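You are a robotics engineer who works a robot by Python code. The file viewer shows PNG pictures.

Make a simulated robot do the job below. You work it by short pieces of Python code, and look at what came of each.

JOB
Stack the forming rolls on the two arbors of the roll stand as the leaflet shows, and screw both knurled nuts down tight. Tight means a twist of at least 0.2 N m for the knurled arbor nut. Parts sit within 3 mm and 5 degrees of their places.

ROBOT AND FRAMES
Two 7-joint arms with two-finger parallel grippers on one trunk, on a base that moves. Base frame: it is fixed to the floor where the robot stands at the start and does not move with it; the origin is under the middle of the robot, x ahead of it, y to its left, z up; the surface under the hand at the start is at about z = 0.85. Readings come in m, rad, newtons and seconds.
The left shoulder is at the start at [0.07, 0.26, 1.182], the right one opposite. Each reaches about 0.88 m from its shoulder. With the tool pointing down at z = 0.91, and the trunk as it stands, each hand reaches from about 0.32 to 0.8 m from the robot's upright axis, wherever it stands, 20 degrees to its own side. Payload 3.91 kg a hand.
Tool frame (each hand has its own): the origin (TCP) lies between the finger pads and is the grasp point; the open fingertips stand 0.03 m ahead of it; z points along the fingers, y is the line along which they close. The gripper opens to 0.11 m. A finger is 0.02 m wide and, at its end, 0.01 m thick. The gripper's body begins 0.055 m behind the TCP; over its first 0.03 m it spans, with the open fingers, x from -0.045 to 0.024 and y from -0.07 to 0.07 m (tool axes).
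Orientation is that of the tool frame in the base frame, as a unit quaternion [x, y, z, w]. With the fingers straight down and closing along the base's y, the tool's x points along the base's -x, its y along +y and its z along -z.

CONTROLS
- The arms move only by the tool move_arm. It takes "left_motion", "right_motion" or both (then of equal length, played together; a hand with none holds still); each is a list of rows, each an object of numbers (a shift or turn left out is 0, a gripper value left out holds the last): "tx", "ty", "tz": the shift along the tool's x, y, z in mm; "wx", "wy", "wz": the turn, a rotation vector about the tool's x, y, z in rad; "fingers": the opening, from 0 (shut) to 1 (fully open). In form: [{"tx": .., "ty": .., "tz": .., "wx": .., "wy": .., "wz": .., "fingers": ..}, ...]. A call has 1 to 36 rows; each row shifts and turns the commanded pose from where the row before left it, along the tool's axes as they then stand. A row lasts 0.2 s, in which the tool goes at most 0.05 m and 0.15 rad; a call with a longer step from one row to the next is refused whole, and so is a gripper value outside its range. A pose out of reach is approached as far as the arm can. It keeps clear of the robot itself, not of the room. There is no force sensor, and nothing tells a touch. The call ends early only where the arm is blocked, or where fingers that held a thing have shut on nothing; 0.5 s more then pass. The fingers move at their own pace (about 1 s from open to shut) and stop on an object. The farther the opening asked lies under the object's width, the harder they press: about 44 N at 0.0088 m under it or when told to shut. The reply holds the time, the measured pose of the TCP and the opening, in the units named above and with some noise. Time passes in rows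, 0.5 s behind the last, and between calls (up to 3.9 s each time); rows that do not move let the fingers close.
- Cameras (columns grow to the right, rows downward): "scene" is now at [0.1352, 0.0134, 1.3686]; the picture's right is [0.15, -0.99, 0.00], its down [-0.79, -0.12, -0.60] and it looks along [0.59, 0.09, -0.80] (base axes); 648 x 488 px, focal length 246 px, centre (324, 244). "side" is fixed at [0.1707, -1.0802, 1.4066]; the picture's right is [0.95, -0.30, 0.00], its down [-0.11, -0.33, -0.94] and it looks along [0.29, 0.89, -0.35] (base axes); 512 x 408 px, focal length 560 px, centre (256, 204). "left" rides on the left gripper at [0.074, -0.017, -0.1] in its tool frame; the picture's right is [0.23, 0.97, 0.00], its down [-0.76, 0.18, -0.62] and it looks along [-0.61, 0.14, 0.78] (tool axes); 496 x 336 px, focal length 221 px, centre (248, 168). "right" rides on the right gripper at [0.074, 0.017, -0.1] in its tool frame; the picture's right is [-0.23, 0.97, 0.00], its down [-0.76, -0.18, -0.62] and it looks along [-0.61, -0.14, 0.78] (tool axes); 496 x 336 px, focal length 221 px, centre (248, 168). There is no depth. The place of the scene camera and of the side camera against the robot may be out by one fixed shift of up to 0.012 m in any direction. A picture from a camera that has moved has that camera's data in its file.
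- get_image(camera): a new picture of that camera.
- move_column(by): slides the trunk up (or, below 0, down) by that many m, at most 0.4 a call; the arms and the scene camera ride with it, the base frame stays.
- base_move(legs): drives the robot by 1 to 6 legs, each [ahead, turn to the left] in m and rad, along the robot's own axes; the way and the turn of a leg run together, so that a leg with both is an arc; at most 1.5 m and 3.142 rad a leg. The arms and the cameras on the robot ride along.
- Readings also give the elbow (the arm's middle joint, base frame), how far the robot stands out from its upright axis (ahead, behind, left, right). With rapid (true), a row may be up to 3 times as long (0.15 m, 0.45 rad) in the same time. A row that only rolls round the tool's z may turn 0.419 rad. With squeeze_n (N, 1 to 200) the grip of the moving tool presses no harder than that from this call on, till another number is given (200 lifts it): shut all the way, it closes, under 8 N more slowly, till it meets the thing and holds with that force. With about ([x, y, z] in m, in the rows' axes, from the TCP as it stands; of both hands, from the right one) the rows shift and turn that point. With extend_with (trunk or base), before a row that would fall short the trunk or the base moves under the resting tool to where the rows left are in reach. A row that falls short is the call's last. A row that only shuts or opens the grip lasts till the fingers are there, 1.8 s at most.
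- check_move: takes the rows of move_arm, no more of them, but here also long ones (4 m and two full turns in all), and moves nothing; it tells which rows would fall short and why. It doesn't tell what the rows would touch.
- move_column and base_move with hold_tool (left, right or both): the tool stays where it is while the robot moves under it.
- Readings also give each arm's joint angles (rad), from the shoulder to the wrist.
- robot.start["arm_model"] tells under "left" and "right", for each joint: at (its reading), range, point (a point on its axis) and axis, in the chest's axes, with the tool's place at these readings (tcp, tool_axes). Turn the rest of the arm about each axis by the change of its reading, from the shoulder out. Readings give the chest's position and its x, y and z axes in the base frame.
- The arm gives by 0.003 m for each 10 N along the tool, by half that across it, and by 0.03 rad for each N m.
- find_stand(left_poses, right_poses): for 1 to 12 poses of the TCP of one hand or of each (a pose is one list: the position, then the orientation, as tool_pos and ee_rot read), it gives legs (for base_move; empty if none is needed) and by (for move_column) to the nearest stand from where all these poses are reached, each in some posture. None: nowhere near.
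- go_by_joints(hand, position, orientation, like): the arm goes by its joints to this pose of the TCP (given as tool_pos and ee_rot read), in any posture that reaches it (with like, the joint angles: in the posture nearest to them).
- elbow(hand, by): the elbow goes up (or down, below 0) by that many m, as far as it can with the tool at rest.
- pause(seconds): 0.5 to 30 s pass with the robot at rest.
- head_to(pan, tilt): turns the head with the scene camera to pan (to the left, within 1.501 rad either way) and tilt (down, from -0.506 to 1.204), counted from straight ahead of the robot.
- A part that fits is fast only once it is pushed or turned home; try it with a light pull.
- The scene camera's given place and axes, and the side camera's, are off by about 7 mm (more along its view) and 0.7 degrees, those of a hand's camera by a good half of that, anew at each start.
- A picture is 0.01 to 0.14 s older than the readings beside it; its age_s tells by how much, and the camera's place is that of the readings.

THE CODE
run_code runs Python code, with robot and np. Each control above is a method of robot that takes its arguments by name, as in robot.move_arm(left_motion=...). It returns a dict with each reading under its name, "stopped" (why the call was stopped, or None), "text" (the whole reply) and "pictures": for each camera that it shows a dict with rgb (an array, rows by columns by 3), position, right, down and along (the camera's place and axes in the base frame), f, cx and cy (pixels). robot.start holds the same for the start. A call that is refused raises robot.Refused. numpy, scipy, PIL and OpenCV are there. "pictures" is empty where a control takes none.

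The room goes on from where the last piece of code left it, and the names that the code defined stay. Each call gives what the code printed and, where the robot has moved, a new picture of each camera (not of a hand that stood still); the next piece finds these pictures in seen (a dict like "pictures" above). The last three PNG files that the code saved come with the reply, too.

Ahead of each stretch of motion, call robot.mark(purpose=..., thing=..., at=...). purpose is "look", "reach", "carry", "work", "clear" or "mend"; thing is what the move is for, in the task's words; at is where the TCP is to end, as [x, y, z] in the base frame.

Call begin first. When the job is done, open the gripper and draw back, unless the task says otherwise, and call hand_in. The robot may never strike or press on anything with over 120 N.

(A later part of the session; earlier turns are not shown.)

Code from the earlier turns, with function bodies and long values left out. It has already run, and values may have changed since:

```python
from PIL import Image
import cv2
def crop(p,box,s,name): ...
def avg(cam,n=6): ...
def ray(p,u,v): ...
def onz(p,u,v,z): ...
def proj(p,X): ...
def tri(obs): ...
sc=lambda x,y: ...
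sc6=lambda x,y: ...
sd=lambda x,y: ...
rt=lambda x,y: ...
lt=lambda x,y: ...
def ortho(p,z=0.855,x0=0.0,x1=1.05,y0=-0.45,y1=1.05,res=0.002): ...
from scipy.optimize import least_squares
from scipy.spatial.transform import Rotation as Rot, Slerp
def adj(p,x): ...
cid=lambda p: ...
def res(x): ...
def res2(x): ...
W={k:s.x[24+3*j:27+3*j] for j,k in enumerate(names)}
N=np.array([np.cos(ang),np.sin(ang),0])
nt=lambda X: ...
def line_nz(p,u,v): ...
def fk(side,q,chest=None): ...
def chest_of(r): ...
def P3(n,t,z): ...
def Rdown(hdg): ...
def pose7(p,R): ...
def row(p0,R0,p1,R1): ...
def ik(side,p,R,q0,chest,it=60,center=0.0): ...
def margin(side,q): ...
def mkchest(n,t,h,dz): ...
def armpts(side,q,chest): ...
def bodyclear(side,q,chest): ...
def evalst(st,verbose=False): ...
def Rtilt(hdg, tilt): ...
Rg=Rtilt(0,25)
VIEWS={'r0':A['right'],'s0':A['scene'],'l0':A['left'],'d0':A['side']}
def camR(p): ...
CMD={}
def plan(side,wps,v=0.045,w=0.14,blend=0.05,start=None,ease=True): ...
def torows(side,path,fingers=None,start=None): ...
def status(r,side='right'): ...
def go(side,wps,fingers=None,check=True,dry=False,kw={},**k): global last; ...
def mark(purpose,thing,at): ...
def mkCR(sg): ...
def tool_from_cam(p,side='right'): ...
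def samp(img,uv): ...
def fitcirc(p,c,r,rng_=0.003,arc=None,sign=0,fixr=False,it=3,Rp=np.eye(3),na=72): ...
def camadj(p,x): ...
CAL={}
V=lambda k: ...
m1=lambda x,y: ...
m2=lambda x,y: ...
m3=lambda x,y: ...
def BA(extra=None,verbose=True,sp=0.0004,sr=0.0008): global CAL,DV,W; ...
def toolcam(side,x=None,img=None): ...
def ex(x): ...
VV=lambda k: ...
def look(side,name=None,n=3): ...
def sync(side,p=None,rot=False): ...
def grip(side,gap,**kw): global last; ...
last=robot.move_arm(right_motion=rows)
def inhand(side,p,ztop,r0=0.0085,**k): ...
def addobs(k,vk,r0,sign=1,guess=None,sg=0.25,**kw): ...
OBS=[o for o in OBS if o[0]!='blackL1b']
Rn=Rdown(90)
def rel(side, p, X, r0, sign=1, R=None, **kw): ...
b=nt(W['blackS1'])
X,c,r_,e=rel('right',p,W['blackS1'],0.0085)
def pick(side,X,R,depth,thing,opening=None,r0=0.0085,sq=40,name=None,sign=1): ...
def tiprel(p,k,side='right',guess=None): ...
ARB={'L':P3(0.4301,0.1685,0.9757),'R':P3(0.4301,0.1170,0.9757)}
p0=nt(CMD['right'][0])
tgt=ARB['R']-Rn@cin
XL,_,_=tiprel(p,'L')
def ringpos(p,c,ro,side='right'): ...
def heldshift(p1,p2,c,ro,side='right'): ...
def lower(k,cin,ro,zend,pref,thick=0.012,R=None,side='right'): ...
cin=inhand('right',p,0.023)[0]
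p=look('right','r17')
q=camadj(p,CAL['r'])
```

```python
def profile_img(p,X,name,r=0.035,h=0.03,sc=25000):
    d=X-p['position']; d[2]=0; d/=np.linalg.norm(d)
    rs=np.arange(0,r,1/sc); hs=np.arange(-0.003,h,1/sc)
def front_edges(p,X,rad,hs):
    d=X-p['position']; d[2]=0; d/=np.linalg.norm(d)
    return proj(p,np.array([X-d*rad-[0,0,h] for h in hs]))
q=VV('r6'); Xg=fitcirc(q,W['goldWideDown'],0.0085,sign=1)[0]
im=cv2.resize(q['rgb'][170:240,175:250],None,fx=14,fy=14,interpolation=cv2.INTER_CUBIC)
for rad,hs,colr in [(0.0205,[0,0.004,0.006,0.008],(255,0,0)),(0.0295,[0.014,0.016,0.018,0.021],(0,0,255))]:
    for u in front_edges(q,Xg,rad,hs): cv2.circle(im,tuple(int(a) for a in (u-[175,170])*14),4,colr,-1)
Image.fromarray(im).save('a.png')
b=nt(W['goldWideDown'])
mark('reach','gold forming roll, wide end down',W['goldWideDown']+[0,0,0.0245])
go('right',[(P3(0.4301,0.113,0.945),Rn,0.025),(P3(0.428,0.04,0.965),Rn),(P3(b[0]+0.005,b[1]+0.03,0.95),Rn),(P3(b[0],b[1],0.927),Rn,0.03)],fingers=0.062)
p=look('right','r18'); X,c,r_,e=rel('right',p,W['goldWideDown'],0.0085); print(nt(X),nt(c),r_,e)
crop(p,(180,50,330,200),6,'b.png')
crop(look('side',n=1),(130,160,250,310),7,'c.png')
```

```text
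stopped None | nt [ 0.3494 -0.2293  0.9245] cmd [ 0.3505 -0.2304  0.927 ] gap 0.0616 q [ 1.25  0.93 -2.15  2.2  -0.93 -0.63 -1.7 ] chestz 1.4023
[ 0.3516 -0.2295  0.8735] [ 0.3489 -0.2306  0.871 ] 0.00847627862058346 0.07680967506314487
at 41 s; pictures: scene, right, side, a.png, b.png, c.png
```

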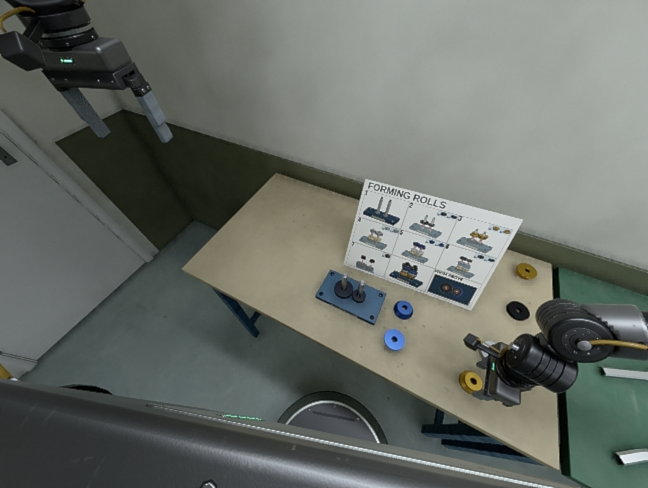

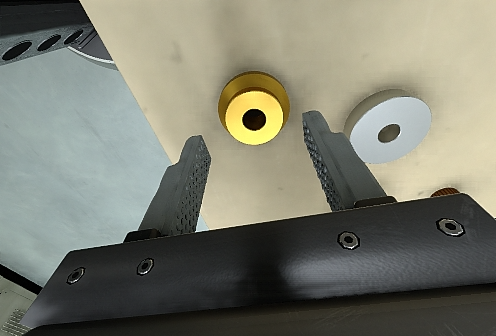

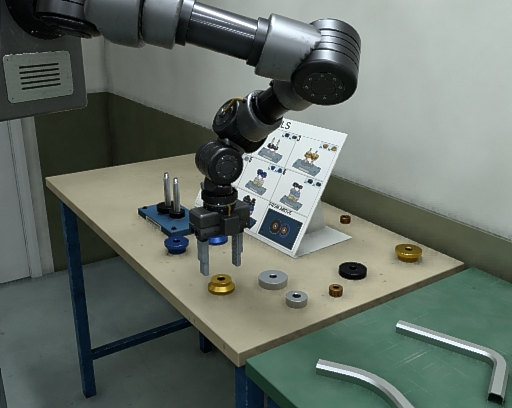

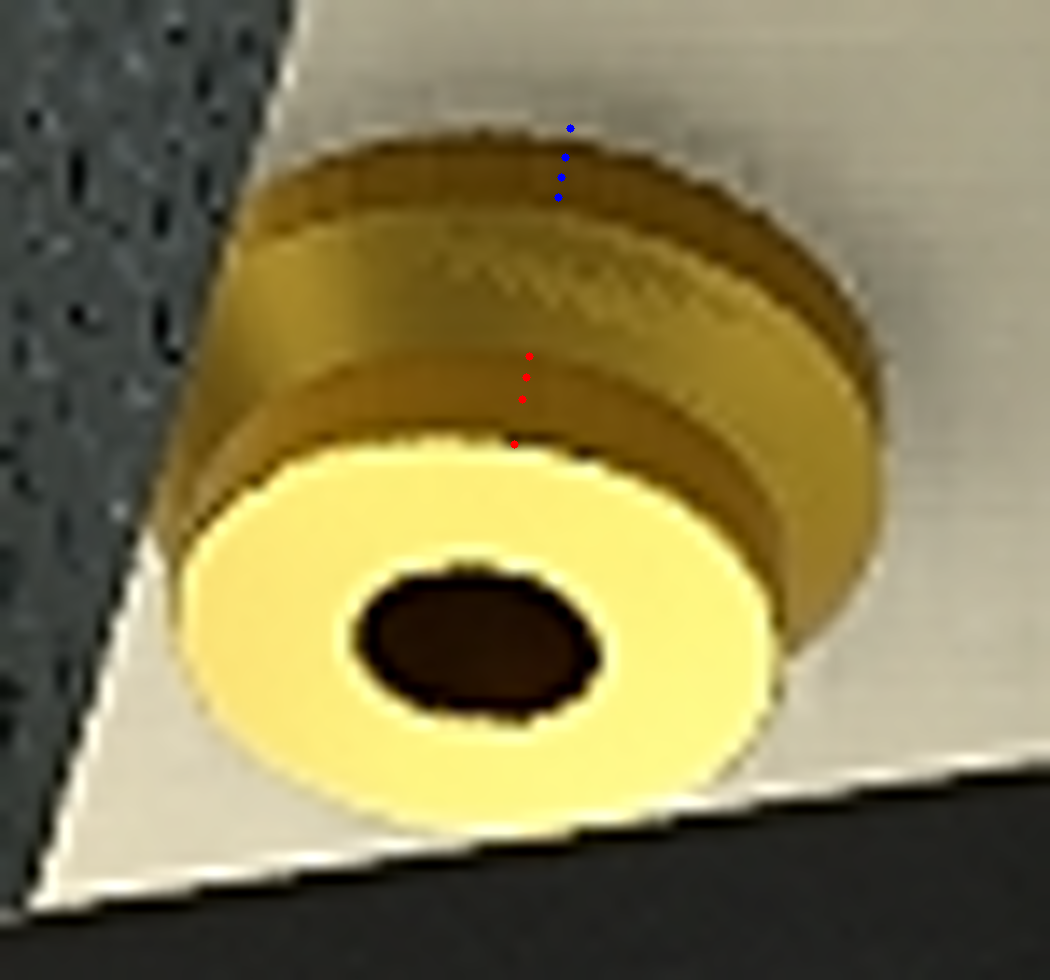

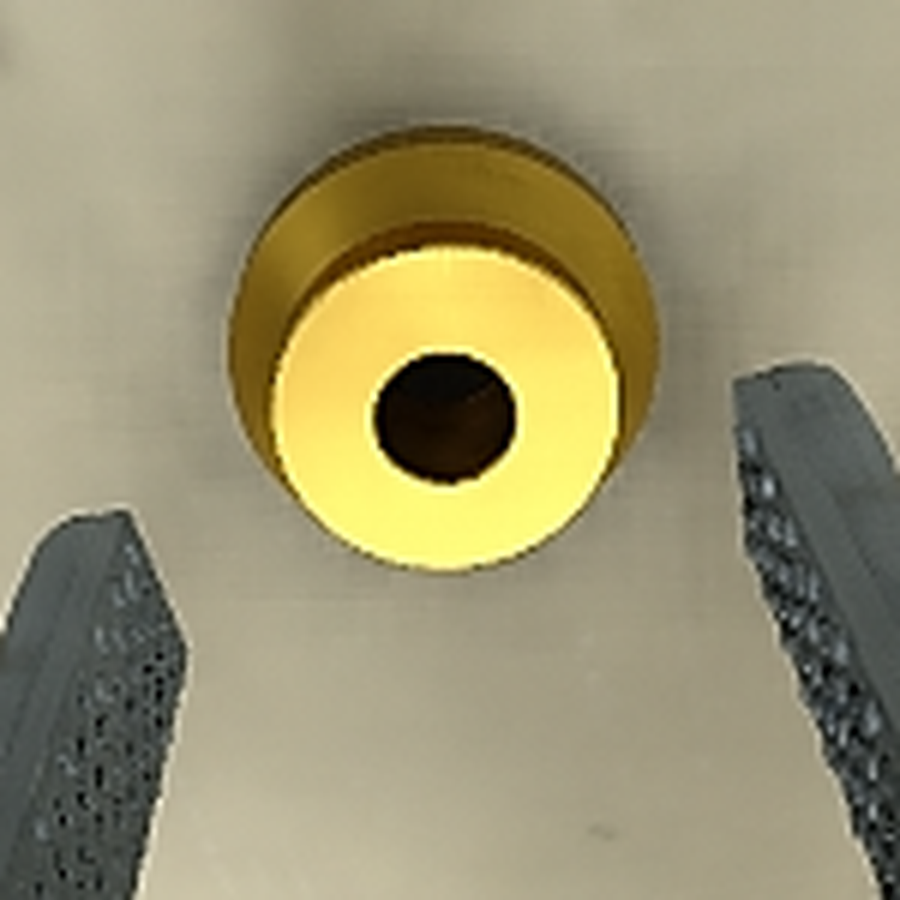

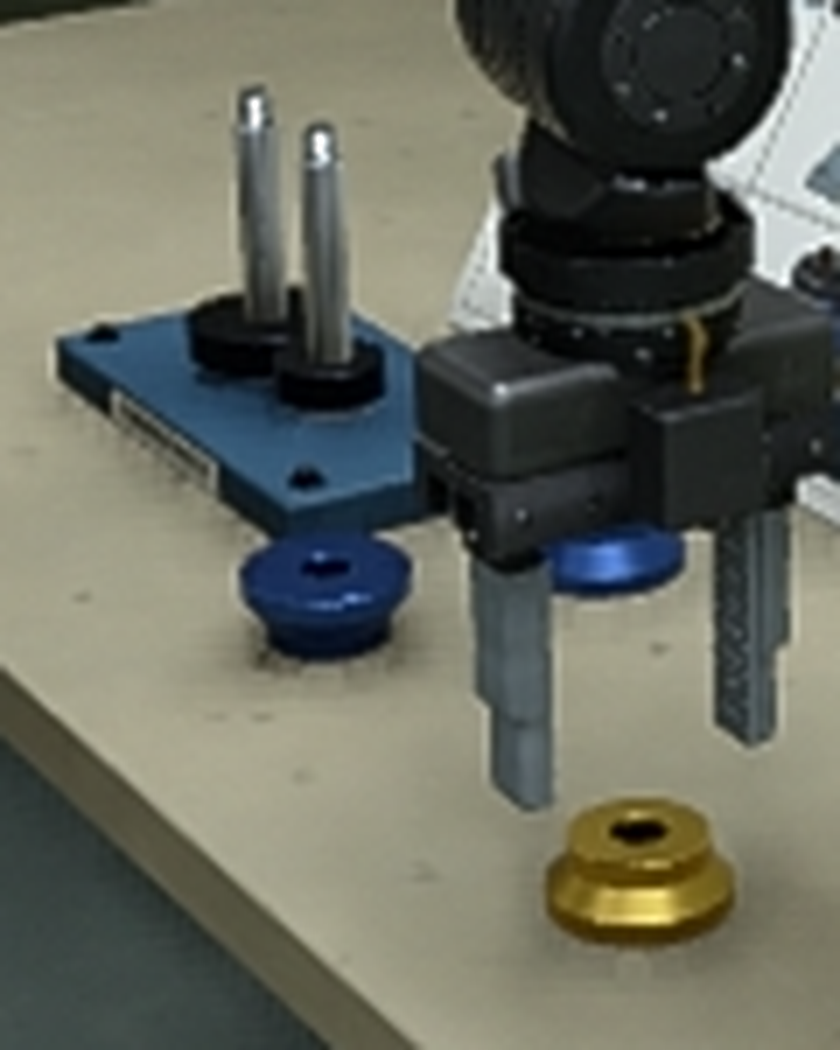

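```python
X=P3(0.3514,-0.2302,0.8727)
cin,pin=pick('right',X,Rn,0.0065,'gold forming roll, wide end down',name='r19')
def carry(k,cin,thick,thing,zend,side='right'):
    p0=nt(CMD[side][0]); tgt=ARB[k]-Rn@cin; tz=tgt[2]+thick
    mark('carry',thing,np.r_[tgt[:2],zend])
    go(side,[(P3(p0[0],p0[1]+0.004,p0[2]+0.04),CMD[side][1],0.03),(P3(0.43,0.055,tz+0.016),Rn),(np.r_[tgt[:2],tz+0.015],Rn,0.035),(np.r_[tgt[:2],tz+0.007],Rn,0.01)])
    p=look(side); c,r_,e=inhand(side,p,cin[2]); print('in hand',c,r_,e)
    crop(p,(180,0,330,225),4.5,'a.png'); return p,c
p,cin=carry('L',cin,0.021,'gold forming roll, wide end down',0.932)
XR,e,r_=tiprel(p,'R')
```

```text
stopped None | nt [ 0.3485 -0.2276  0.8957] cmd [ 0.3514 -0.2302  0.8962] gap 0.0616 q [ 1.17  0.91 -2.14  2.12 -0.86 -0.64 -1.78] chestz 1.4023
err [-4.2679  1.4447 -2.3006]
before [-0.0013  0.0025  0.0235] 0.008524549230928064 0.061310616931700354
stopped None | nt [ 0.3481 -0.2279  0.8958] cmd [ 0.3514 -0.2302  0.8962] gap 0.0414 q [ 1.17  0.91 -2.14  2.12 -0.86 -0.65 -1.78] chestz 1.4023
after [-0.0012 -0.      0.0235] 0.008469549882890589 0.07554454314642745
stopped None | nt [0.4277 0.1723 1.027 ] cmd [0.4301 0.1697 1.0272] gap 0.0414 q [ 1.52 -0.1  -1.91  1.41 -1.23  0.   -1.31] chestz 1.4026
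in hand [-0.0012 -0.      0.0235] 0.008594176255865192 0.06188128098000897
tip R in cmd frame [0.4335 0.1172 0.9765] by reading [0.4303 0.1195 0.9757] 10.3 0.12
at 47 s; pictures: scene, right, side, a.png
```

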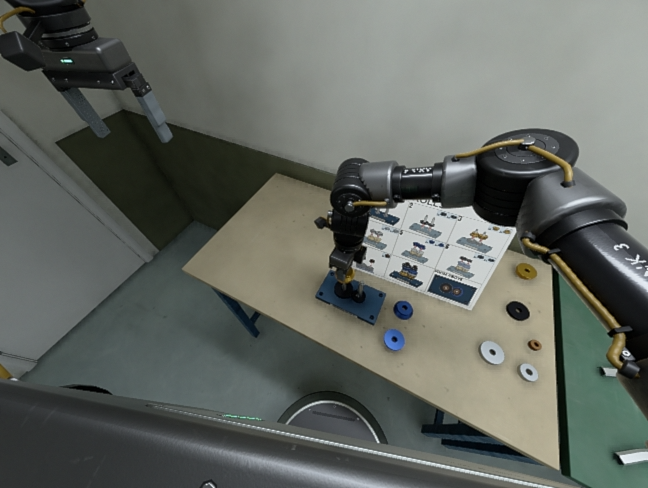

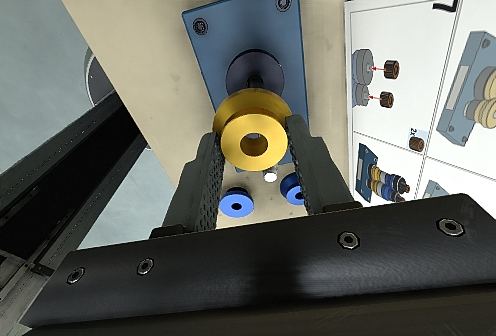

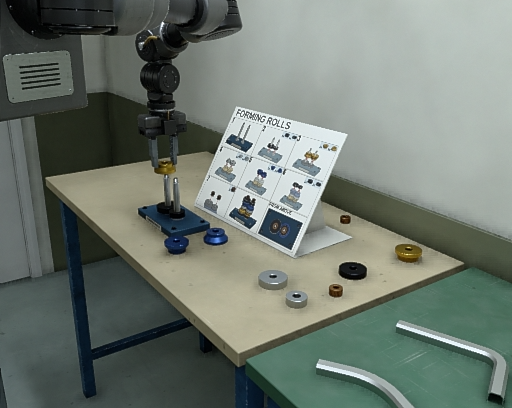

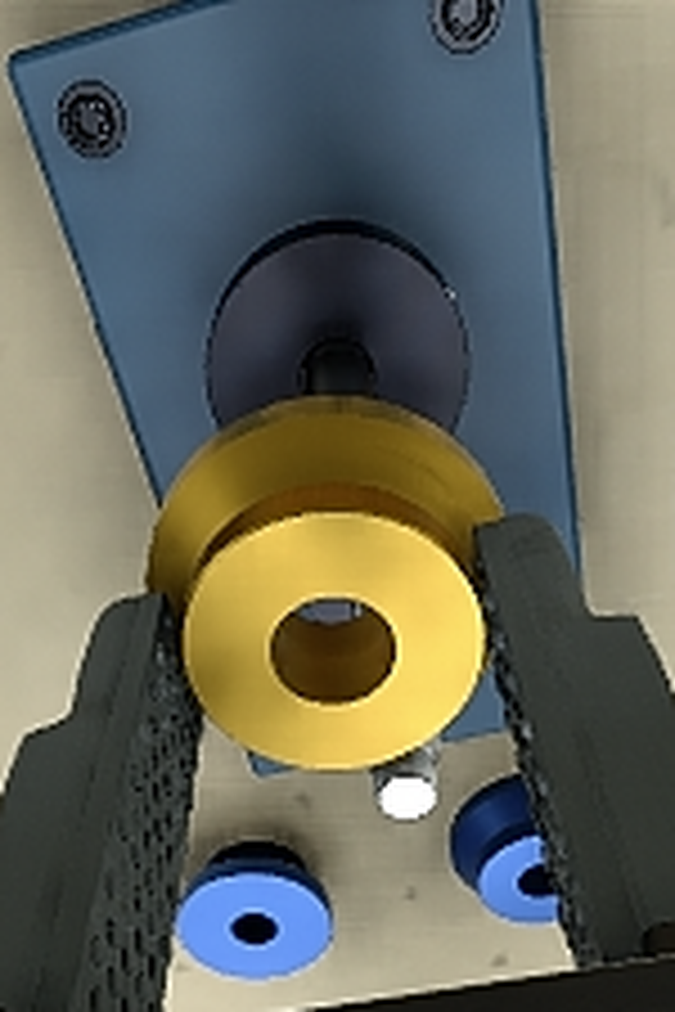

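```python
VIEWS['r20']=p
W['boltFL']=P3(0.4702,0.2283,0.8707)
OBS=[o for o in OBS if not(o[0]=='boltNL' and o[1]=='r10')]
for v in ('r10','r11','r12','r20'):
    for k in ('boltNL','boltFL'): addobs(k,v,0.0062,1,rng_=0.002,it=5)
for v in ('r11',):
    for k in ('boltFR',): addobs(k,v,0.0062,1,rng_=0.002,it=5,sg=0.5)
addobs('arbR','r20',0.0051,-1,(270.5,177),rng_=0.0012); addobs('blueWideUp','r20',0.0085,rng_=0.004)
addobs('arbL','r16',0.0051,-1,(190+188/5,210/5),rng_=0.0012); addobs('colR','r16',0.0157,-1,arc=[(45,315)])
addobs('blackS1','r14',0.0085); addobs('silverS','r14',0.0085); addobs('silverL','r18',0.0085); addobs('goldWideDown','r18',0.0085)
BA(ex,sp=0.001,sr=0.0012)
LM={'arbL':(0.0051,-1,0.0012,0.25),'arbR':(0.0051,-1,0.0012,0.25),'boltNL':(0.0062,1,0.002,0.3),'boltFL':(0.0062,1,0.002,0.4),'blueWideUp':(0.0083,1,0.003,0.3),'blueWideDown':(0.0083,1,0.003,0.3)}
def locate(p,keys,side='right'):
    q=camadj(p,CAL[side[0]]); obs=[]
    for k in keys:
        r0,sg,rg,sig=LM[k]
        try:
            c,_,_,_=fitcirc(q,W[k],r0,sign=sg,rng_=0.0035,fixr=True); c,r_,e,_=fitcirc(q,c,r0,sign=sg,rng_=rg)
        except Exception as E: print(k,'fail'); continue
        ok=e<0.3 and abs(r_-r0)<0.0007 and np.linalg.norm(c-W[k])<0.007
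        print('  ',k,(nt(c-W[k])*1000).round(1),round(r_*2000,1),round(e,2),ok)
        if ok: obs.append((k,proj(q,c)[0],sig))
    def f(x):
        qq=camadj(camadj(p,x),CAL[side[0]])
        return np.r_[np.concatenate([(proj(qq,W[k])[0]-uv)/sig for k,uv,sig in obs]),x[:3]/0.0015,x[3:]/0.0012]
    so=least_squares(f,np.zeros(6),x_scale=0.001); t,R=tool_from_cam(camadj(p,so.x),side)
    print('located',nt(t),'minus cmd',(nt(t-CMD[side][0])*1000).round(1),'rot',Rot.from_matrix(CMD[side][1].T@R).as_rotvec(),'cost',round(so.cost,1))
    return t,R
t,R=locate(p,['arbR','boltNL','boltFL','blueWideUp'])
```

```text
boltNL r10 [0.3904 0.2276 0.8711] 14.55 0.1
boltFL r10 [0.4698 0.2275 0.8707] 10.1 0.09
boltNL r11 [0.3897 0.2283 0.8711] 12.23 0.38
boltFL r11 [0.4703 0.2287 0.8707] 10.14 0.08
boltNL r12 [0.3906 0.227  0.8711] 14.11 0.06
boltFL r12 [0.4693 0.2269 0.8707] 10.49 0.11
boltNL r20 [0.389  0.2292 0.8711] 11.66 0.42
boltFL r20 [0.4696 0.227  0.8707] 8.0 0.43
boltFR r11 [0.4702 0.0593 0.871 ] 11.75 0.36
arbR r20 [0.4303 0.1196 0.9757] 10.29 0.12
blueWideUp r20 [ 0.3584 -0.0167  0.8737] 16.52 0.16
arbL r16 [0.4303 0.1697 0.9757] 10.19 0.08
colR r16 [0.4303 0.119  0.8765] 30.92 0.1
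blackS1 r14 [ 0.3484 -0.3178  0.8624] 17.43 0.07
silverS r14 [ 0.4398 -0.3593  0.8644] 16.59 0.16
silverL r18 [ 0.4476 -0.269   0.8646] 16.33 0.14
goldWideDown r18 [ 0.3489 -0.2306  0.871 ] 16.95 0.08
cost 41.13776696515873 365 192
{'s': array([-0.0007, -0.0026,  0.0009, -0.0057, -0.0138,  0.0056]), 'd': array([ 0.002 ,  0.0097, -0.0064,  0.0016, -0.0055, -0.0069]), 'l': array([-0.0027, -0.0002,  0.0062, -0.0017, -0.0077, -0.0033]), 'r': array([-0.0029, -0.001 ,  0.0099,  0.0091, -0.004 ,  0.0008])} [0.0003 0.0003 0.0005 0.0018 0.0017 0.0016]
d0 [ 0.0402  0.1168 -0.0965  0.0271 -0.0842 -0.0976]
l0 [-0.3091 -0.0379  0.3993 -0.0922 -0.2481 -0.1585]
r0 [-0.3669 -0.0821 -0.4357  0.5754 -0.07   -0.1824]
r1 [-0.3283 -0.5882 -0.3685  0.2435 -0.3468  0.3321]
r10 [ 0.2344 -0.8194 -0.4214 -0.2295  0.086  -0.0376]
r11 [-0.0584  0.2605  0.6796 -0.2011 -0.0583 -0.2668]
r12 [-0.0815 -0.8011 -1.0783  0.2167 -0.0018 -0.0377]
r14 [ 0.0586 -0.7729 -0.1461  0.1491 -0.0202  0.163 ]
r16 [ 0.1466  0.7426  0.3721 -0.187  -0.0174 -0.0042]
r18 [ 1.0686 -0.16   -0.2705  0.0206  0.1611  0.2784]
r2 [-0.8505 -0.7651  0.0774  0.1934 -0.3297  0.1876]
r20 [ 0.3048  1.3019  0.0553 -0.3757  0.3931 -0.1043]
r3 [-0.4094 -0.4242 -0.4999  0.0283 -0.0134 -0.199 ]
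r6 [ 0.2727  0.0394  0.0391 -0.0102  0.0869 -0.0188]
r9 [ 0.1005 -0.0211 -0.4475  0.3351 -0.0041  0.0664]
s0 [-0.0135 -0.0499  0.0186 -0.0858 -0.1349  0.0843]
arbL [0.4302 0.1686 0.9748] [0.4439 0.5406 0.831 ]
arbR [0.4302 0.1169 0.9749] [0.4167 0.5864 0.7804]
blackL1 [ 0.4016 -0.1136  0.8615] [0.4764 0.5949 0.9746]
blackL2 [ 0.6145 -0.33    0.8614] [1.24   1.013  1.0427]
blackS1 [ 0.3486 -0.3174  0.8615] [0.6709 0.9251 0.9725]
blueWideDown [ 0.4622 -0.0197  0.8726] [0.4634 0.5532 0.953 ]
blueWideUp [ 0.358  -0.0199  0.873 ] [0.437  0.5963 0.993 ]
boltFL [0.4709 0.2276 0.864 ] [1.2729 0.6511 8.1005]
boltFR [0.4702 0.0581 0.8701] [0.6631 0.7508 1.0967]
boltNL [0.3905 0.2281 0.8701] [0.5909 0.6072 1.0562]
boltNR [0.3905 0.0582 0.8701] [0.7281 0.7365 1.0991]
colL [0.4301 0.169  0.874 ] [0.4793 0.556  1.3737]
colR [0.43   0.1171 0.8735] [0.4804 0.5598 1.2555]
goldWideDown [ 0.35   -0.2309  0.8704] [0.5612 0.7582 0.9242]
goldWideUp [ 0.7709 -0.3449  0.8703] [1.3999 1.1181 1.0238]
leafBL [0.5322 0.216  0.8487] [1.3092 1.7368 1.416 ]
leafBR [ 0.5575 -0.2071  0.8488] [1.1483 1.0109 1.3678]
leafTL [0.6813 0.2255 1.1119] [1.7236 2.3462 1.5434]
nut1 [ 0.526  -0.3763  0.8627] [1.0451 1.0576 1.2133]
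silverL [ 0.4494 -0.2701  0.8635] [0.7774 0.8103 1.084 ]
silverS [ 0.4402 -0.3593  0.8634] [0.875  0.9709 1.0679]
tabFL [0.8619 0.7186 0.8458] [2.929  6.1513 1.3329]
tabFR [ 0.8564 -0.4323  0.8459] [2.3552 1.9759 1.2505]
tabNR [ 0.2609 -0.4333  0.8458] [1.1195 1.399  1.2076]
   arbR [-0.   1.9  0. ] 10.3 0.12 True
   boltNL [-1.6  1.   0. ] 11.7 0.37 False
   boltFL [-0.5  2.5  0. ] 10.7 0.08 False
   blueWideUp [-0.1  2.3  0. ] 16.6 0.17 True
located [0.427  0.1708 1.0272] minus cmd [-3.1  1.1 -0. ] rot [0.0025 0.0014 0.0019] cost 0.6
at 47 s; pictures: none, as the robot has not moved
```

```python
for k in ARB: ARB[k][2]=0.9753
CMD['right'][0]=CMD['right'][0]+P3(-0.0031,0.0006,0)
def lower(k,cin,ro,zend,pref,thick=0.012,R=None,side='right'):
    R=Rn if R is None else R
    tgt=ARB[k]-R@cin
    go(side,[(tgt+[0,0,thick+0.002],R,0.005),(tgt+[0,0,thick-0.019],R,0.008)])
    p=look(side); t,_=tool_from_cam(p,side); e=t-CMD[side][0]; sh=heldshift(pref,p,cin,ro,side); print('err',nt(e)*1000,'shift',sh*1000)
    crop(p,(195,85,315,195),5,'a.png')
    if e[2]>0.0035 or sh>0.0015: raise RuntimeError('caught')
    go(side,[(np.r_[tgt[:2],zend+0.006],R,0.02),(np.r_[tgt[:2],zend],R,0.008)] if CMD[side][0][2]-zend>0.01 else [(np.r_[tgt[:2],zend],R,0.008)])
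    p=look(side); t,_=tool_from_cam(p,side); e=t-CMD[side][0]; sh=heldshift(pref,p,cin,ro,side); print('err',nt(e)*1000,'shift',sh*1000)
    crop(p,(180,60,330,210),4,'b.png')
    if e[2]>0.004 or sh>0.002: raise RuntimeError('caught low')
    return p
pl=lower('L',cin,0.0207,0.932,p,thick=0.021)
mark('clear','gold forming roll, wide end down',P3(0.43,0.16,0.97))
grip('right',0.062)
p=look('right','r21'); print('drop in picture',ringpos(p,cin,0.0207)-ringpos(pl,cin,0.0207))
crop(look('side',n=1),(130,150,230,240),8,'c.png')
```

```text
stopped None | nt [0.4308 0.1724 1.0009] cmd [0.4301 0.1697 1.0008] gap 0.0414 q [ 1.47 -0.11 -1.95  1.35 -1.19 -0.02 -1.35] chestz 1.4025
err [0.0475 0.4084 0.4536] shift 0.319350943694626
stopped None | nt [0.4312 0.1722 0.935 ] cmd [0.4301 0.1697 0.932 ] gap 0.0414 q [ 1.35 -0.14 -2.03  1.18 -1.1  -0.04 -1.45] chestz 1.4031
err [-0.2793  0.5465  2.0532] shift 0.35218269653826967
stopped None | nt [0.4315 0.1701 0.9298] cmd [0.4301 0.1697 0.932 ] gap 0.0623 q [ 1.35 -0.14 -2.03  1.18 -1.09 -0.05 -1.46] chestz 1.404
drop in picture [-0.0033 -0.0015  0.    ]
at 50 s; pictures: scene, right, side, a.png, b.png, c.png
```

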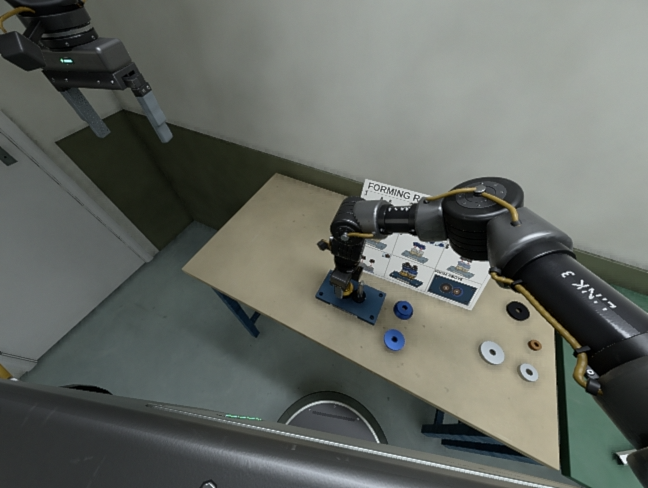

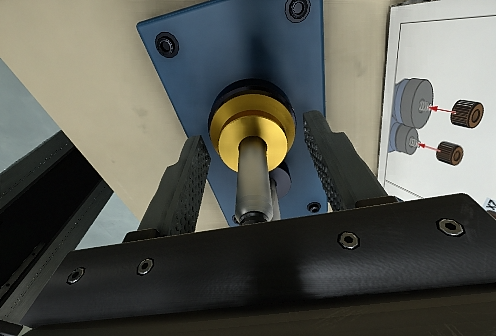

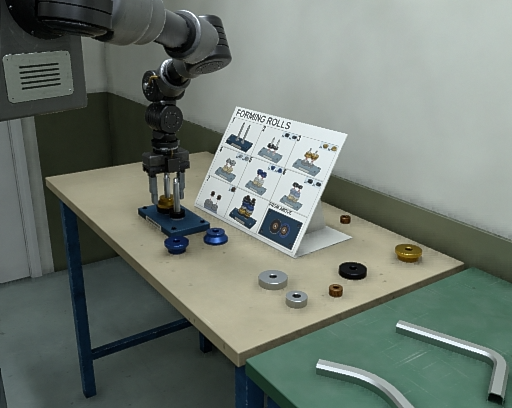

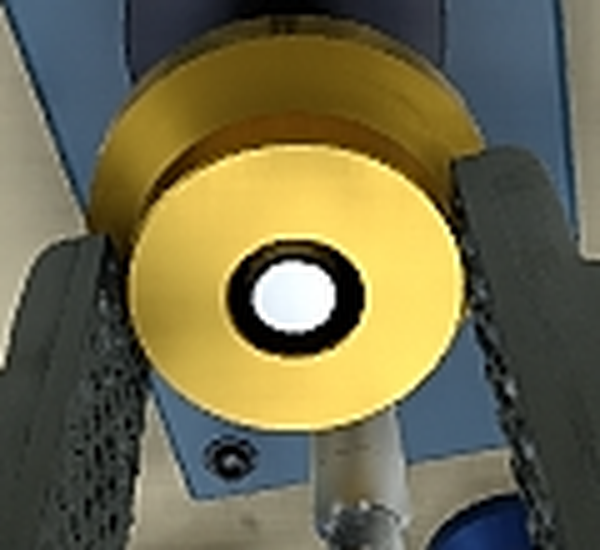

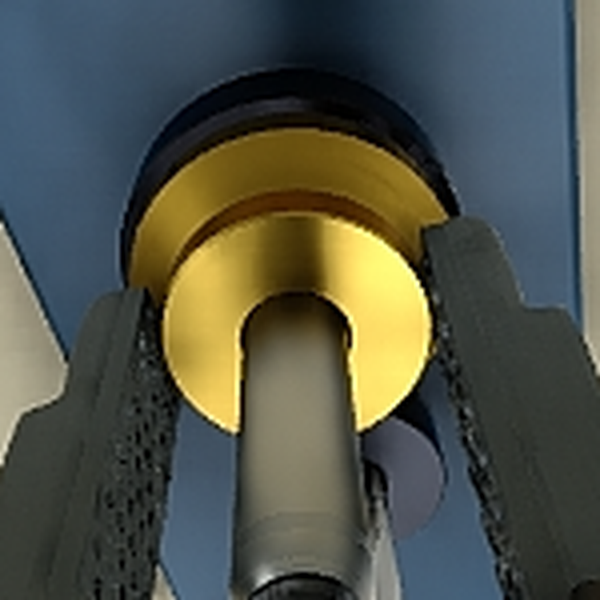

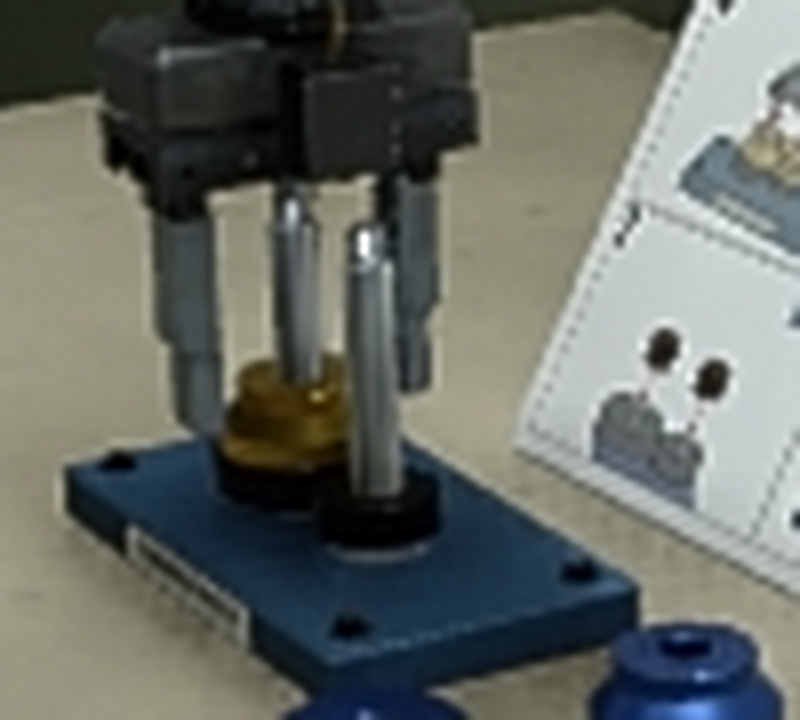

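```python
for k,(x,y),z in [('nut2',(1127,633),0.863),('foot',(1162,737),0.850),('foot2',(1028,680),0.850),('leafTR',(1141,221),W['leafTL'][2])]:
    W[k]=onz(VV('d0'),120+x/5,90+y/5,z); print(k,nt(W[k]))
L=[line_nz(VV('d0'),320+700/7,160+333/7),line_nz(VV('l0'),496-1200/5.5,336-110-158/5.5)]
for o,d in L: print([float(round(o[1]+d[1]*(n-o[0])/d[0],3)) for n in (0.85,0.86,0.87,0.88)])
from scipy.spatial import cKDTree
def quad(a,b,c,d,n=60):
    u,v=np.meshgrid(np.linspace(0,1,n),np.linspace(0,1,n)); u=u.ravel()[:,None]; v=v.ravel()[:,None]
    return (a*(1-u)+b*u)*(1-v)+(d*(1-u)+c*u)*v
ld=W['leafBL']-W['leafBR']; ld/=np.linalg.norm(ld); lw=np.linalg.norm(W['leafBL']-W['leafBR'])
ins=(W['foot2']-W['foot'])@ld
LEAF=np.r_[quad(W['leafBL'],W['leafBR'],W['leafTR'],W['leafTL'],90),quad(W['foot2'],W['foot2']+ld*(lw-2*ins),W['leafTL']-ld*ins,W['leafTR']+ld*ins)]
LT=cKDTree(LEAF); WALL=0.858
def boxpts(lo,hi,st=0.012):
    g=np.stack(np.meshgrid(*[np.linspace(a,b,max(2,int((b-a)/st)+1)) for a,b in zip(lo,hi)],indexing='ij'),-1).reshape(-1,3); return g
def handpts(side,gap):
    sg=1 if side=='right' else -1; h=gap/2
    B_=[boxpts([-0.026,-0.066,-0.08],[0.026,0.066,-0.053]),boxpts([-0.035,-0.066,-0.118],[0.035,0.066,-0.078]),boxpts([-0.047,-0.02,-0.112],[0,0.02,-0.065]),
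        boxpts([0.055,min(-0.005*sg,0.045*sg),-0.14],[0.11,max(-0.005*sg,0.045*sg),-0.085]),
        boxpts([-0.011,h,0],[0.011,h+0.01,0.03]),boxpts([-0.011,-h-0.01,0],[0.011,-h,0.03]),boxpts([-0.013,h,-0.07],[0.013,h+0.016,0]),boxpts([-0.013,-h-0.016,-0.07],[0.013,-h,0])]
    return np.concatenate(B_)
def envclear(side,q,ch,gap):
    tcp,Rt,_,_=fk(side,q,ch); H=handpts(side,gap)@Rt.T+tcp; a=armpts(side,q,ch)
    return np.array([LT.query(H)[0].min(),(LT.query(a[:,:3])[0]-a[:,3]).min(),WALL-(H@N).max(),WALL+0.008-(a[:,:3]@N+a[:,3]).max(),H[:,2].min()-0.85,(a[:,2]-a[:,3]).min()-0.85])
def simpath(side,path,gap,q=None,ch=None,verbose=False):
    q=np.array(last[side+'_joint angles']) if q is None else q; ch=chest_of(last) if ch is None else ch; out=[]
    for i,(p_,R_) in enumerate(path):
        q2=ik(side,p_,R_,q,ch,center=0.02)
        if q2 is None: print('ik fail',i); break
        q=q2; out.append(envclear(side,q,ch,gap))
        if verbose: print(i,nt(p_).round(3),q.round(2),out[-1].round(3))
    print('min clear hand-leaf, arm-leaf, hand-wall, arm-wall, hand-table, arm-table',np.min(out,0).round(3)); return q
wps=[(P3(0.4301,0.166,0.952),Rn,0.025),(P3(0.428,0.06,0.985),Rn),(P3(0.47,-0.30,1.05),Rtilt(30,5)),(P3(0.60,-0.35,1.09),Rtilt(5,15)),(P3(0.745,-0.34,1.09),Rg)]
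path=plan('right',wps); simpath('right',path,0.08,verbose=True); go('right',wps,dry=True)
def camat(side,p_,R_):
    tc=toolcam(side); q=dict(tc); q['position']=p_+R_@tc['position']
    for k in ('right','down','along'): q[k]=R_@tc[k]
    return q
print(proj(camat('right',*wps[-1][:2]),np.array([P3(0.8,t_,0.86) for t_ in (-0.34,-0.1,0,0.1,0.2)])))
```

```text
nut2 [ 0.8017 -0.1078  0.863 ]
foot [ 0.7441 -0.1951  0.85  ]
foot2 [ 0.7379 -0.1038  0.85  ]
leafTR [ 0.7053 -0.1982  1.1119]
[0.939, 0.934, 0.93, 0.925]
[0.946, 0.937, 0.927, 0.918]
0 [0.43  0.168 0.938] [ 1.34 -0.13 -2.    1.21 -1.12 -0.08 -1.46] [0.077 0.148 0.362 0.374 0.058 0.161]
1 [0.43  0.153 0.951] [ 1.36 -0.07 -1.97  1.31 -1.15 -0.11 -1.42] [0.084 0.155 0.362 0.363 0.071 0.174]
2 [0.429 0.121 0.966] [ 1.39  0.02 -1.95  1.47 -1.18 -0.14 -1.37] [0.093 0.164 0.363 0.346 0.086 0.189]
3 [0.429 0.08  0.978] [ 1.42  0.13 -1.95  1.64 -1.19 -0.18 -1.31] [0.102 0.173 0.363 0.331 0.098 0.201]
4 [0.431 0.038 0.988] [ 1.44  0.24 -1.95  1.78 -1.19 -0.21 -1.23] [0.107 0.178 0.359 0.321 0.108 0.211]
5 [ 0.435 -0.004  0.996] [ 1.46  0.36 -1.96  1.89 -1.18 -0.24 -1.14] [0.109 0.181 0.352 0.317 0.116 0.219]
6 [ 0.44  -0.046  1.004] [ 1.47  0.48 -1.96  1.98 -1.18 -0.27 -1.05] [0.111 0.184 0.343 0.317 0.123 0.227]
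7 [ 0.445 -0.088  1.012] [ 1.49  0.61 -1.97  2.06 -1.18 -0.29 -0.99] [0.114 0.186 0.328 0.324 0.131 0.235]
8 [ 0.45  -0.13   1.019] [ 1.5   0.74 -1.97  2.11 -1.18 -0.31 -0.95] [0.117 0.189 0.315 0.337 0.138 0.242]
9 [ 0.455 -0.172  1.027] [ 1.51  0.87 -1.96  2.15 -1.18 -0.31 -0.92] [0.121 0.191 0.303 0.344 0.146 0.25 ]
10 [ 0.46  -0.214  1.034] [ 1.52  1.   -1.95  2.16 -1.18 -0.3  -0.92] [0.128 0.194 0.293 0.343 0.153 0.257]
11 [ 0.465 -0.256  1.042] [ 1.53  1.13 -1.92  2.16 -1.19 -0.28 -0.93] [0.129 0.201 0.284 0.343 0.161 0.265]
12 [ 0.478 -0.29   1.051] [ 1.53  1.23 -1.89  2.12 -1.19 -0.25 -0.94] [0.142 0.207 0.27  0.338 0.169 0.273]
13 [ 0.505 -0.313  1.061] [ 1.54  1.28 -1.85  2.04 -1.19 -0.23 -0.94] [0.141 0.204 0.246 0.324 0.179 0.283]
14 [ 0.542 -0.328  1.072] [ 1.55  1.28 -1.81  1.94 -1.19 -0.22 -0.91] [0.13  0.193 0.215 0.298 0.19  0.293]
15 [ 0.579 -0.341  1.083] [ 1.55  1.27 -1.78  1.83 -1.18 -0.22 -0.89] [0.115 0.182 0.185 0.267 0.201 0.302]
16 [ 0.619 -0.347  1.089] [ 1.55  1.23 -1.75  1.7  -1.15 -0.22 -0.9 ] [0.102 0.167 0.153 0.233 0.207 0.307]
17 [ 0.661 -0.346  1.09 ] [ 1.53  1.16 -1.73  1.56 -1.1  -0.22 -0.94] [0.093 0.147 0.119 0.197 0.208 0.306]
18 [ 0.704 -0.343  1.09 ] [ 1.51  1.09 -1.72  1.4  -1.04 -0.21 -1.  ] [0.086 0.13  0.083 0.161 0.208 0.304]
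19 [ 0.733 -0.341  1.09 ] [ 1.49  1.03 -1.7   1.28 -1.01 -0.21 -1.04] [0.08  0.122 0.059 0.135 0.208 0.302]
20 [ 0.745 -0.34   1.09 ] [ 1.47  1.01 -1.68  1.23 -1.   -0.2  -1.07] [0.078 0.12  0.049 0.125 0.208 0.302]
min clear hand-leaf, arm-leaf, hand-wall, arm-wall, hand-table, arm-table [0.077 0.12  0.049 0.125 0.058 0.161]
21 every row is in reach
[[258.0723  95.8407]
 [114.5885 129.1492]
 [ 62.6025 141.2174]
 [ 14.4581 152.3937]
 [-30.2551 162.7735]]
at 50 s; pictures: scene, side
```

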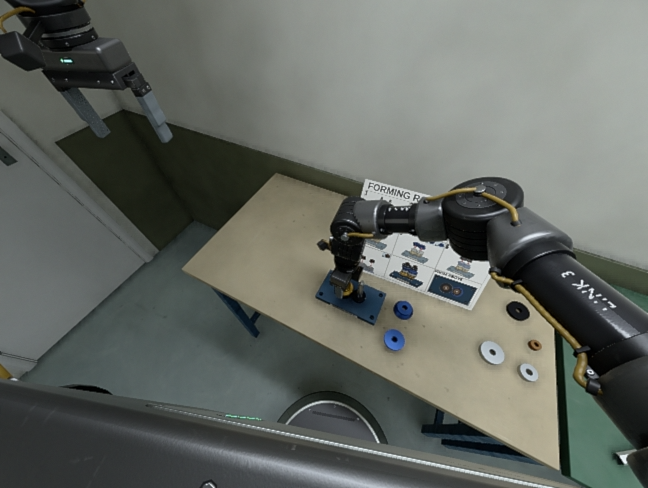

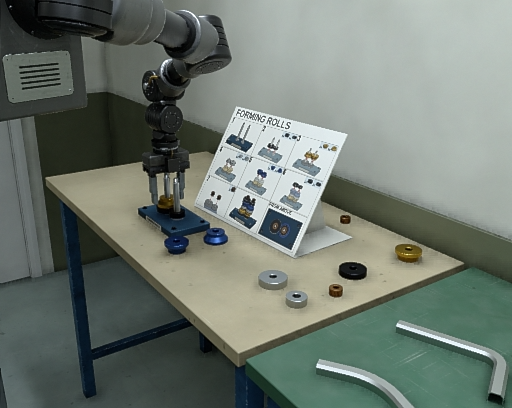

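```python
Rl=Rot.from_rotvec(N*np.radians(10)).as_matrix()@Rg
wps[-1]=(P3(0.738,-0.335,1.07),Rl); wps[-2]=(P3(0.60,-0.35,1.07),Rtilt(5,15))
simpath('right',plan('right',wps),0.08)
mark('reach','gold forming roll, wide end up',W['goldWideUp']-0.02*Rg[:,2])
go('right',wps,fingers=0.082)
p=look('right','r22',5)
crop(p,(0,0,330,260),4.5,'a.png')
crop(look('side',n=1),(130,160,230,240),9,'b.png')
```

```text
min clear hand-leaf, arm-leaf, hand-wall, arm-wall, hand-table, arm-table [0.077 0.123 0.056 0.132 0.059 0.162]
stopped None | nt [ 0.7384 -0.3354  1.0646] cmd [ 0.738 -0.335  1.07 ] gap 0.0828 q [ 1.53  1.04 -1.91  1.25 -0.75  0.   -0.96] chestz 1.4029
at 55 s; pictures: scene, right, side, a.png, b.png
```

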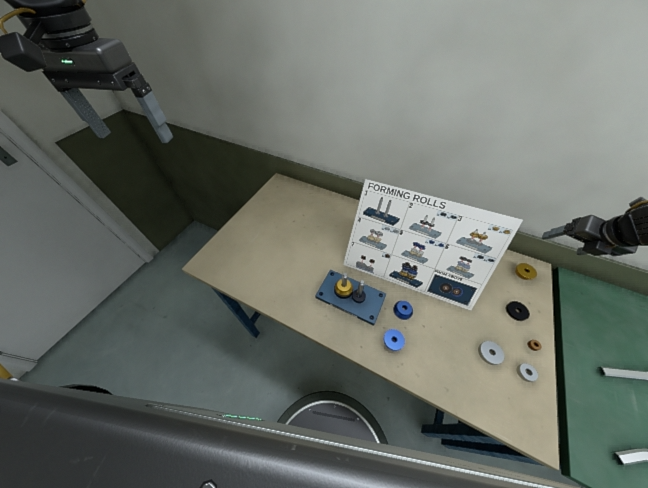

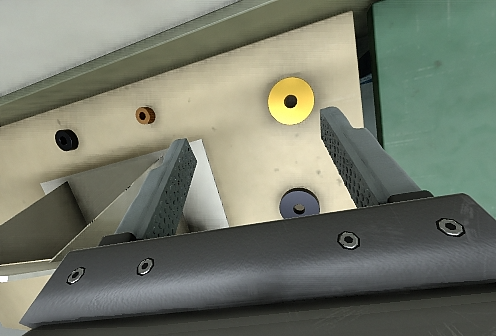

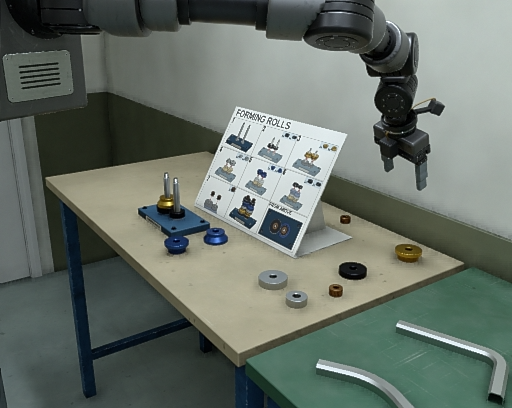

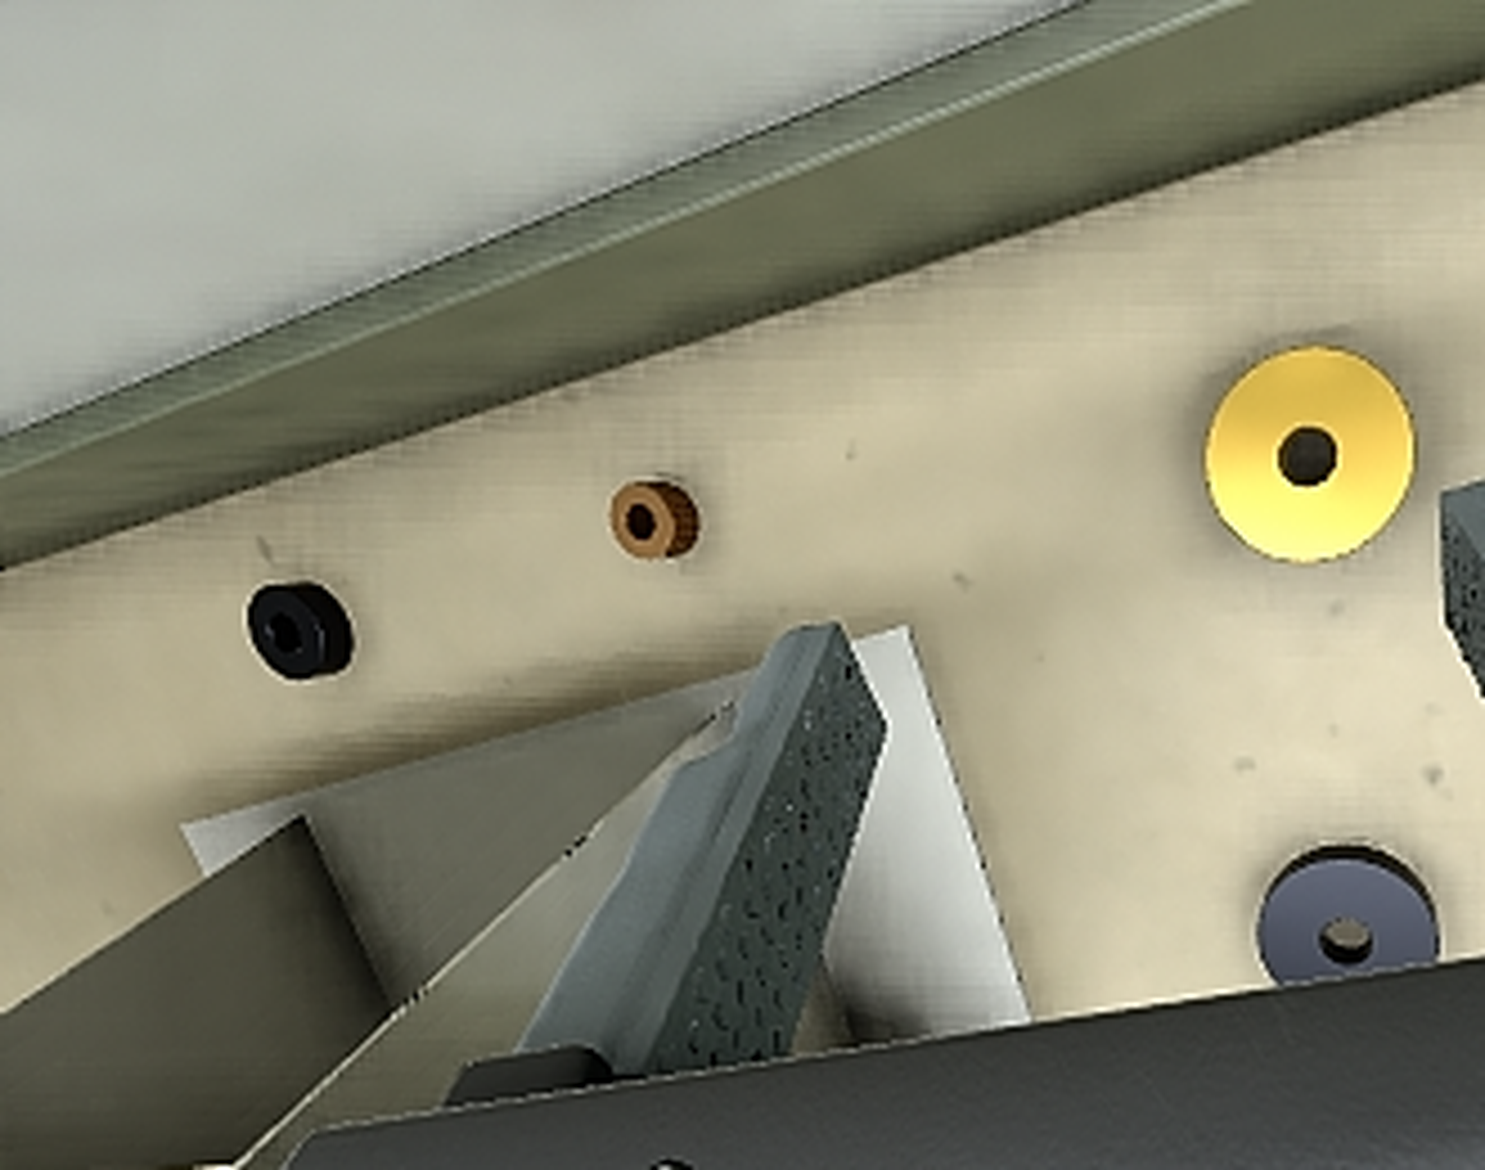

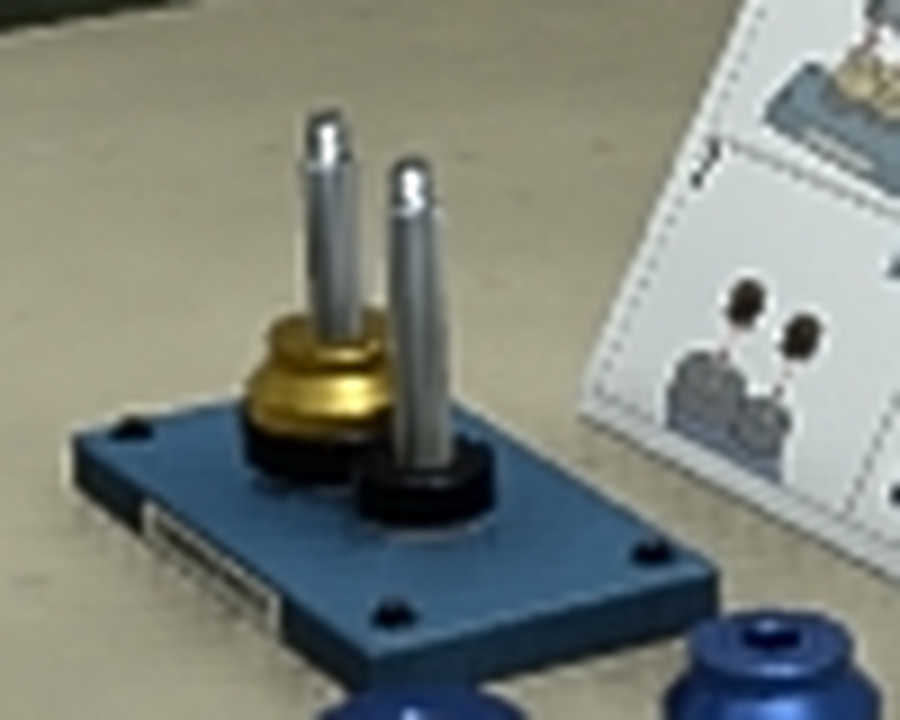

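```python
q=VV('r22')
for k,(x,y),z in [('blackS2',(284,632),0.8618),('nut2',(641,521),0.863),('footR',(907,626),0.85),('footL',(180,825),0.85),('gussL',(303,816),0.85),('gussR',(735,700),0.85),('gold',(1307,457),0.8705),('blackL2',(1345,941),0.8618),('tabedge',(0,570),0.85),('tabedge',(1485,78),0.85),('ledge',(0,478),0.935),('ledge',(1240,3),0.935),('wall',(0,438),0.935),('wall',(1080,3),0.935),('leafTR',(225,1165),1.112)]:
    X=onz(q,x/4.5,y/4.5,z); print(k,nt(X))
    if k=='blackS2': W[k]=X
print(nt(tool_from_cam(p)[0]-CMD['right'][0]))
Xg=W['goldWideUp'].copy(); g=Xg-[0,0,0.0032]-0.02*Rg[:,2]
CMD['right'][0]=CMD['right'][0]+0.7*(tool_from_cam(p)[0]-CMD['right'][0])
wps=[(g+P3(-0.008,0,0.042),Rg,0.035)]
simpath('right',plan('right',wps+[(g,Rg)]),0.082)
go('right',wps)
p=look('right','r23',4); X,c,r_,e=rel('right',p,W['goldWideUp'],0.0085,rng_=0.004); print(nt(X),nt(c),r_,e)
print(fitcirc(VV('r23'),c,0.0295,arc=[(-90,90)])[:3])
```

```text
blackS2 [0.7976 0.0928 0.8618]
nut2 [ 0.8037 -0.1043  0.863 ]
footR [ 0.747 -0.192  0.85 ]
footL [0.7223 0.2304 0.85  ]
gussL [0.7162 0.1441 0.85  ]
gussR [ 0.7322 -0.1109  0.85  ]
gold [ 0.7725 -0.3428  0.8705]
blackL2 [ 0.6163 -0.3284  0.8618]
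tabedge [0.8598 0.2784 0.85  ]
tabedge [ 0.8599 -0.4039  0.85  ]
ledge [0.8621 0.088  0.935 ]
ledge [ 0.8628 -0.3499  0.935 ]
wall [0.8737 0.0793 0.935 ]
wall [ 0.8739 -0.3166  0.935 ]
leafTR [ 0.7169 -0.2364  1.112 ]
[-0.0005 -0.0006 -0.0036]
min clear hand-leaf, arm-leaf, hand-wall, arm-wall, hand-table, arm-table [0.078 0.089 0.032 0.107 0.003 0.097]
stopped None | nt [ 0.7547 -0.3434  0.9268] cmd [ 0.7544 -0.3449  0.9272] gap 0.0828 q [ 1.24  0.79 -1.96  0.85 -0.55 -0.   -1.04] chestz 1.4029
[ 0.7722 -0.344   0.87  ] [ 0.7713 -0.3419  0.8703] 0.008424020009262068 0.1189276740440684
(array([ 0.8379, -0.097 ,  0.8703]), np.float64(0.02926866174249912), 0.13171350875185173)
at 57 s; pictures: scene, right, side
```

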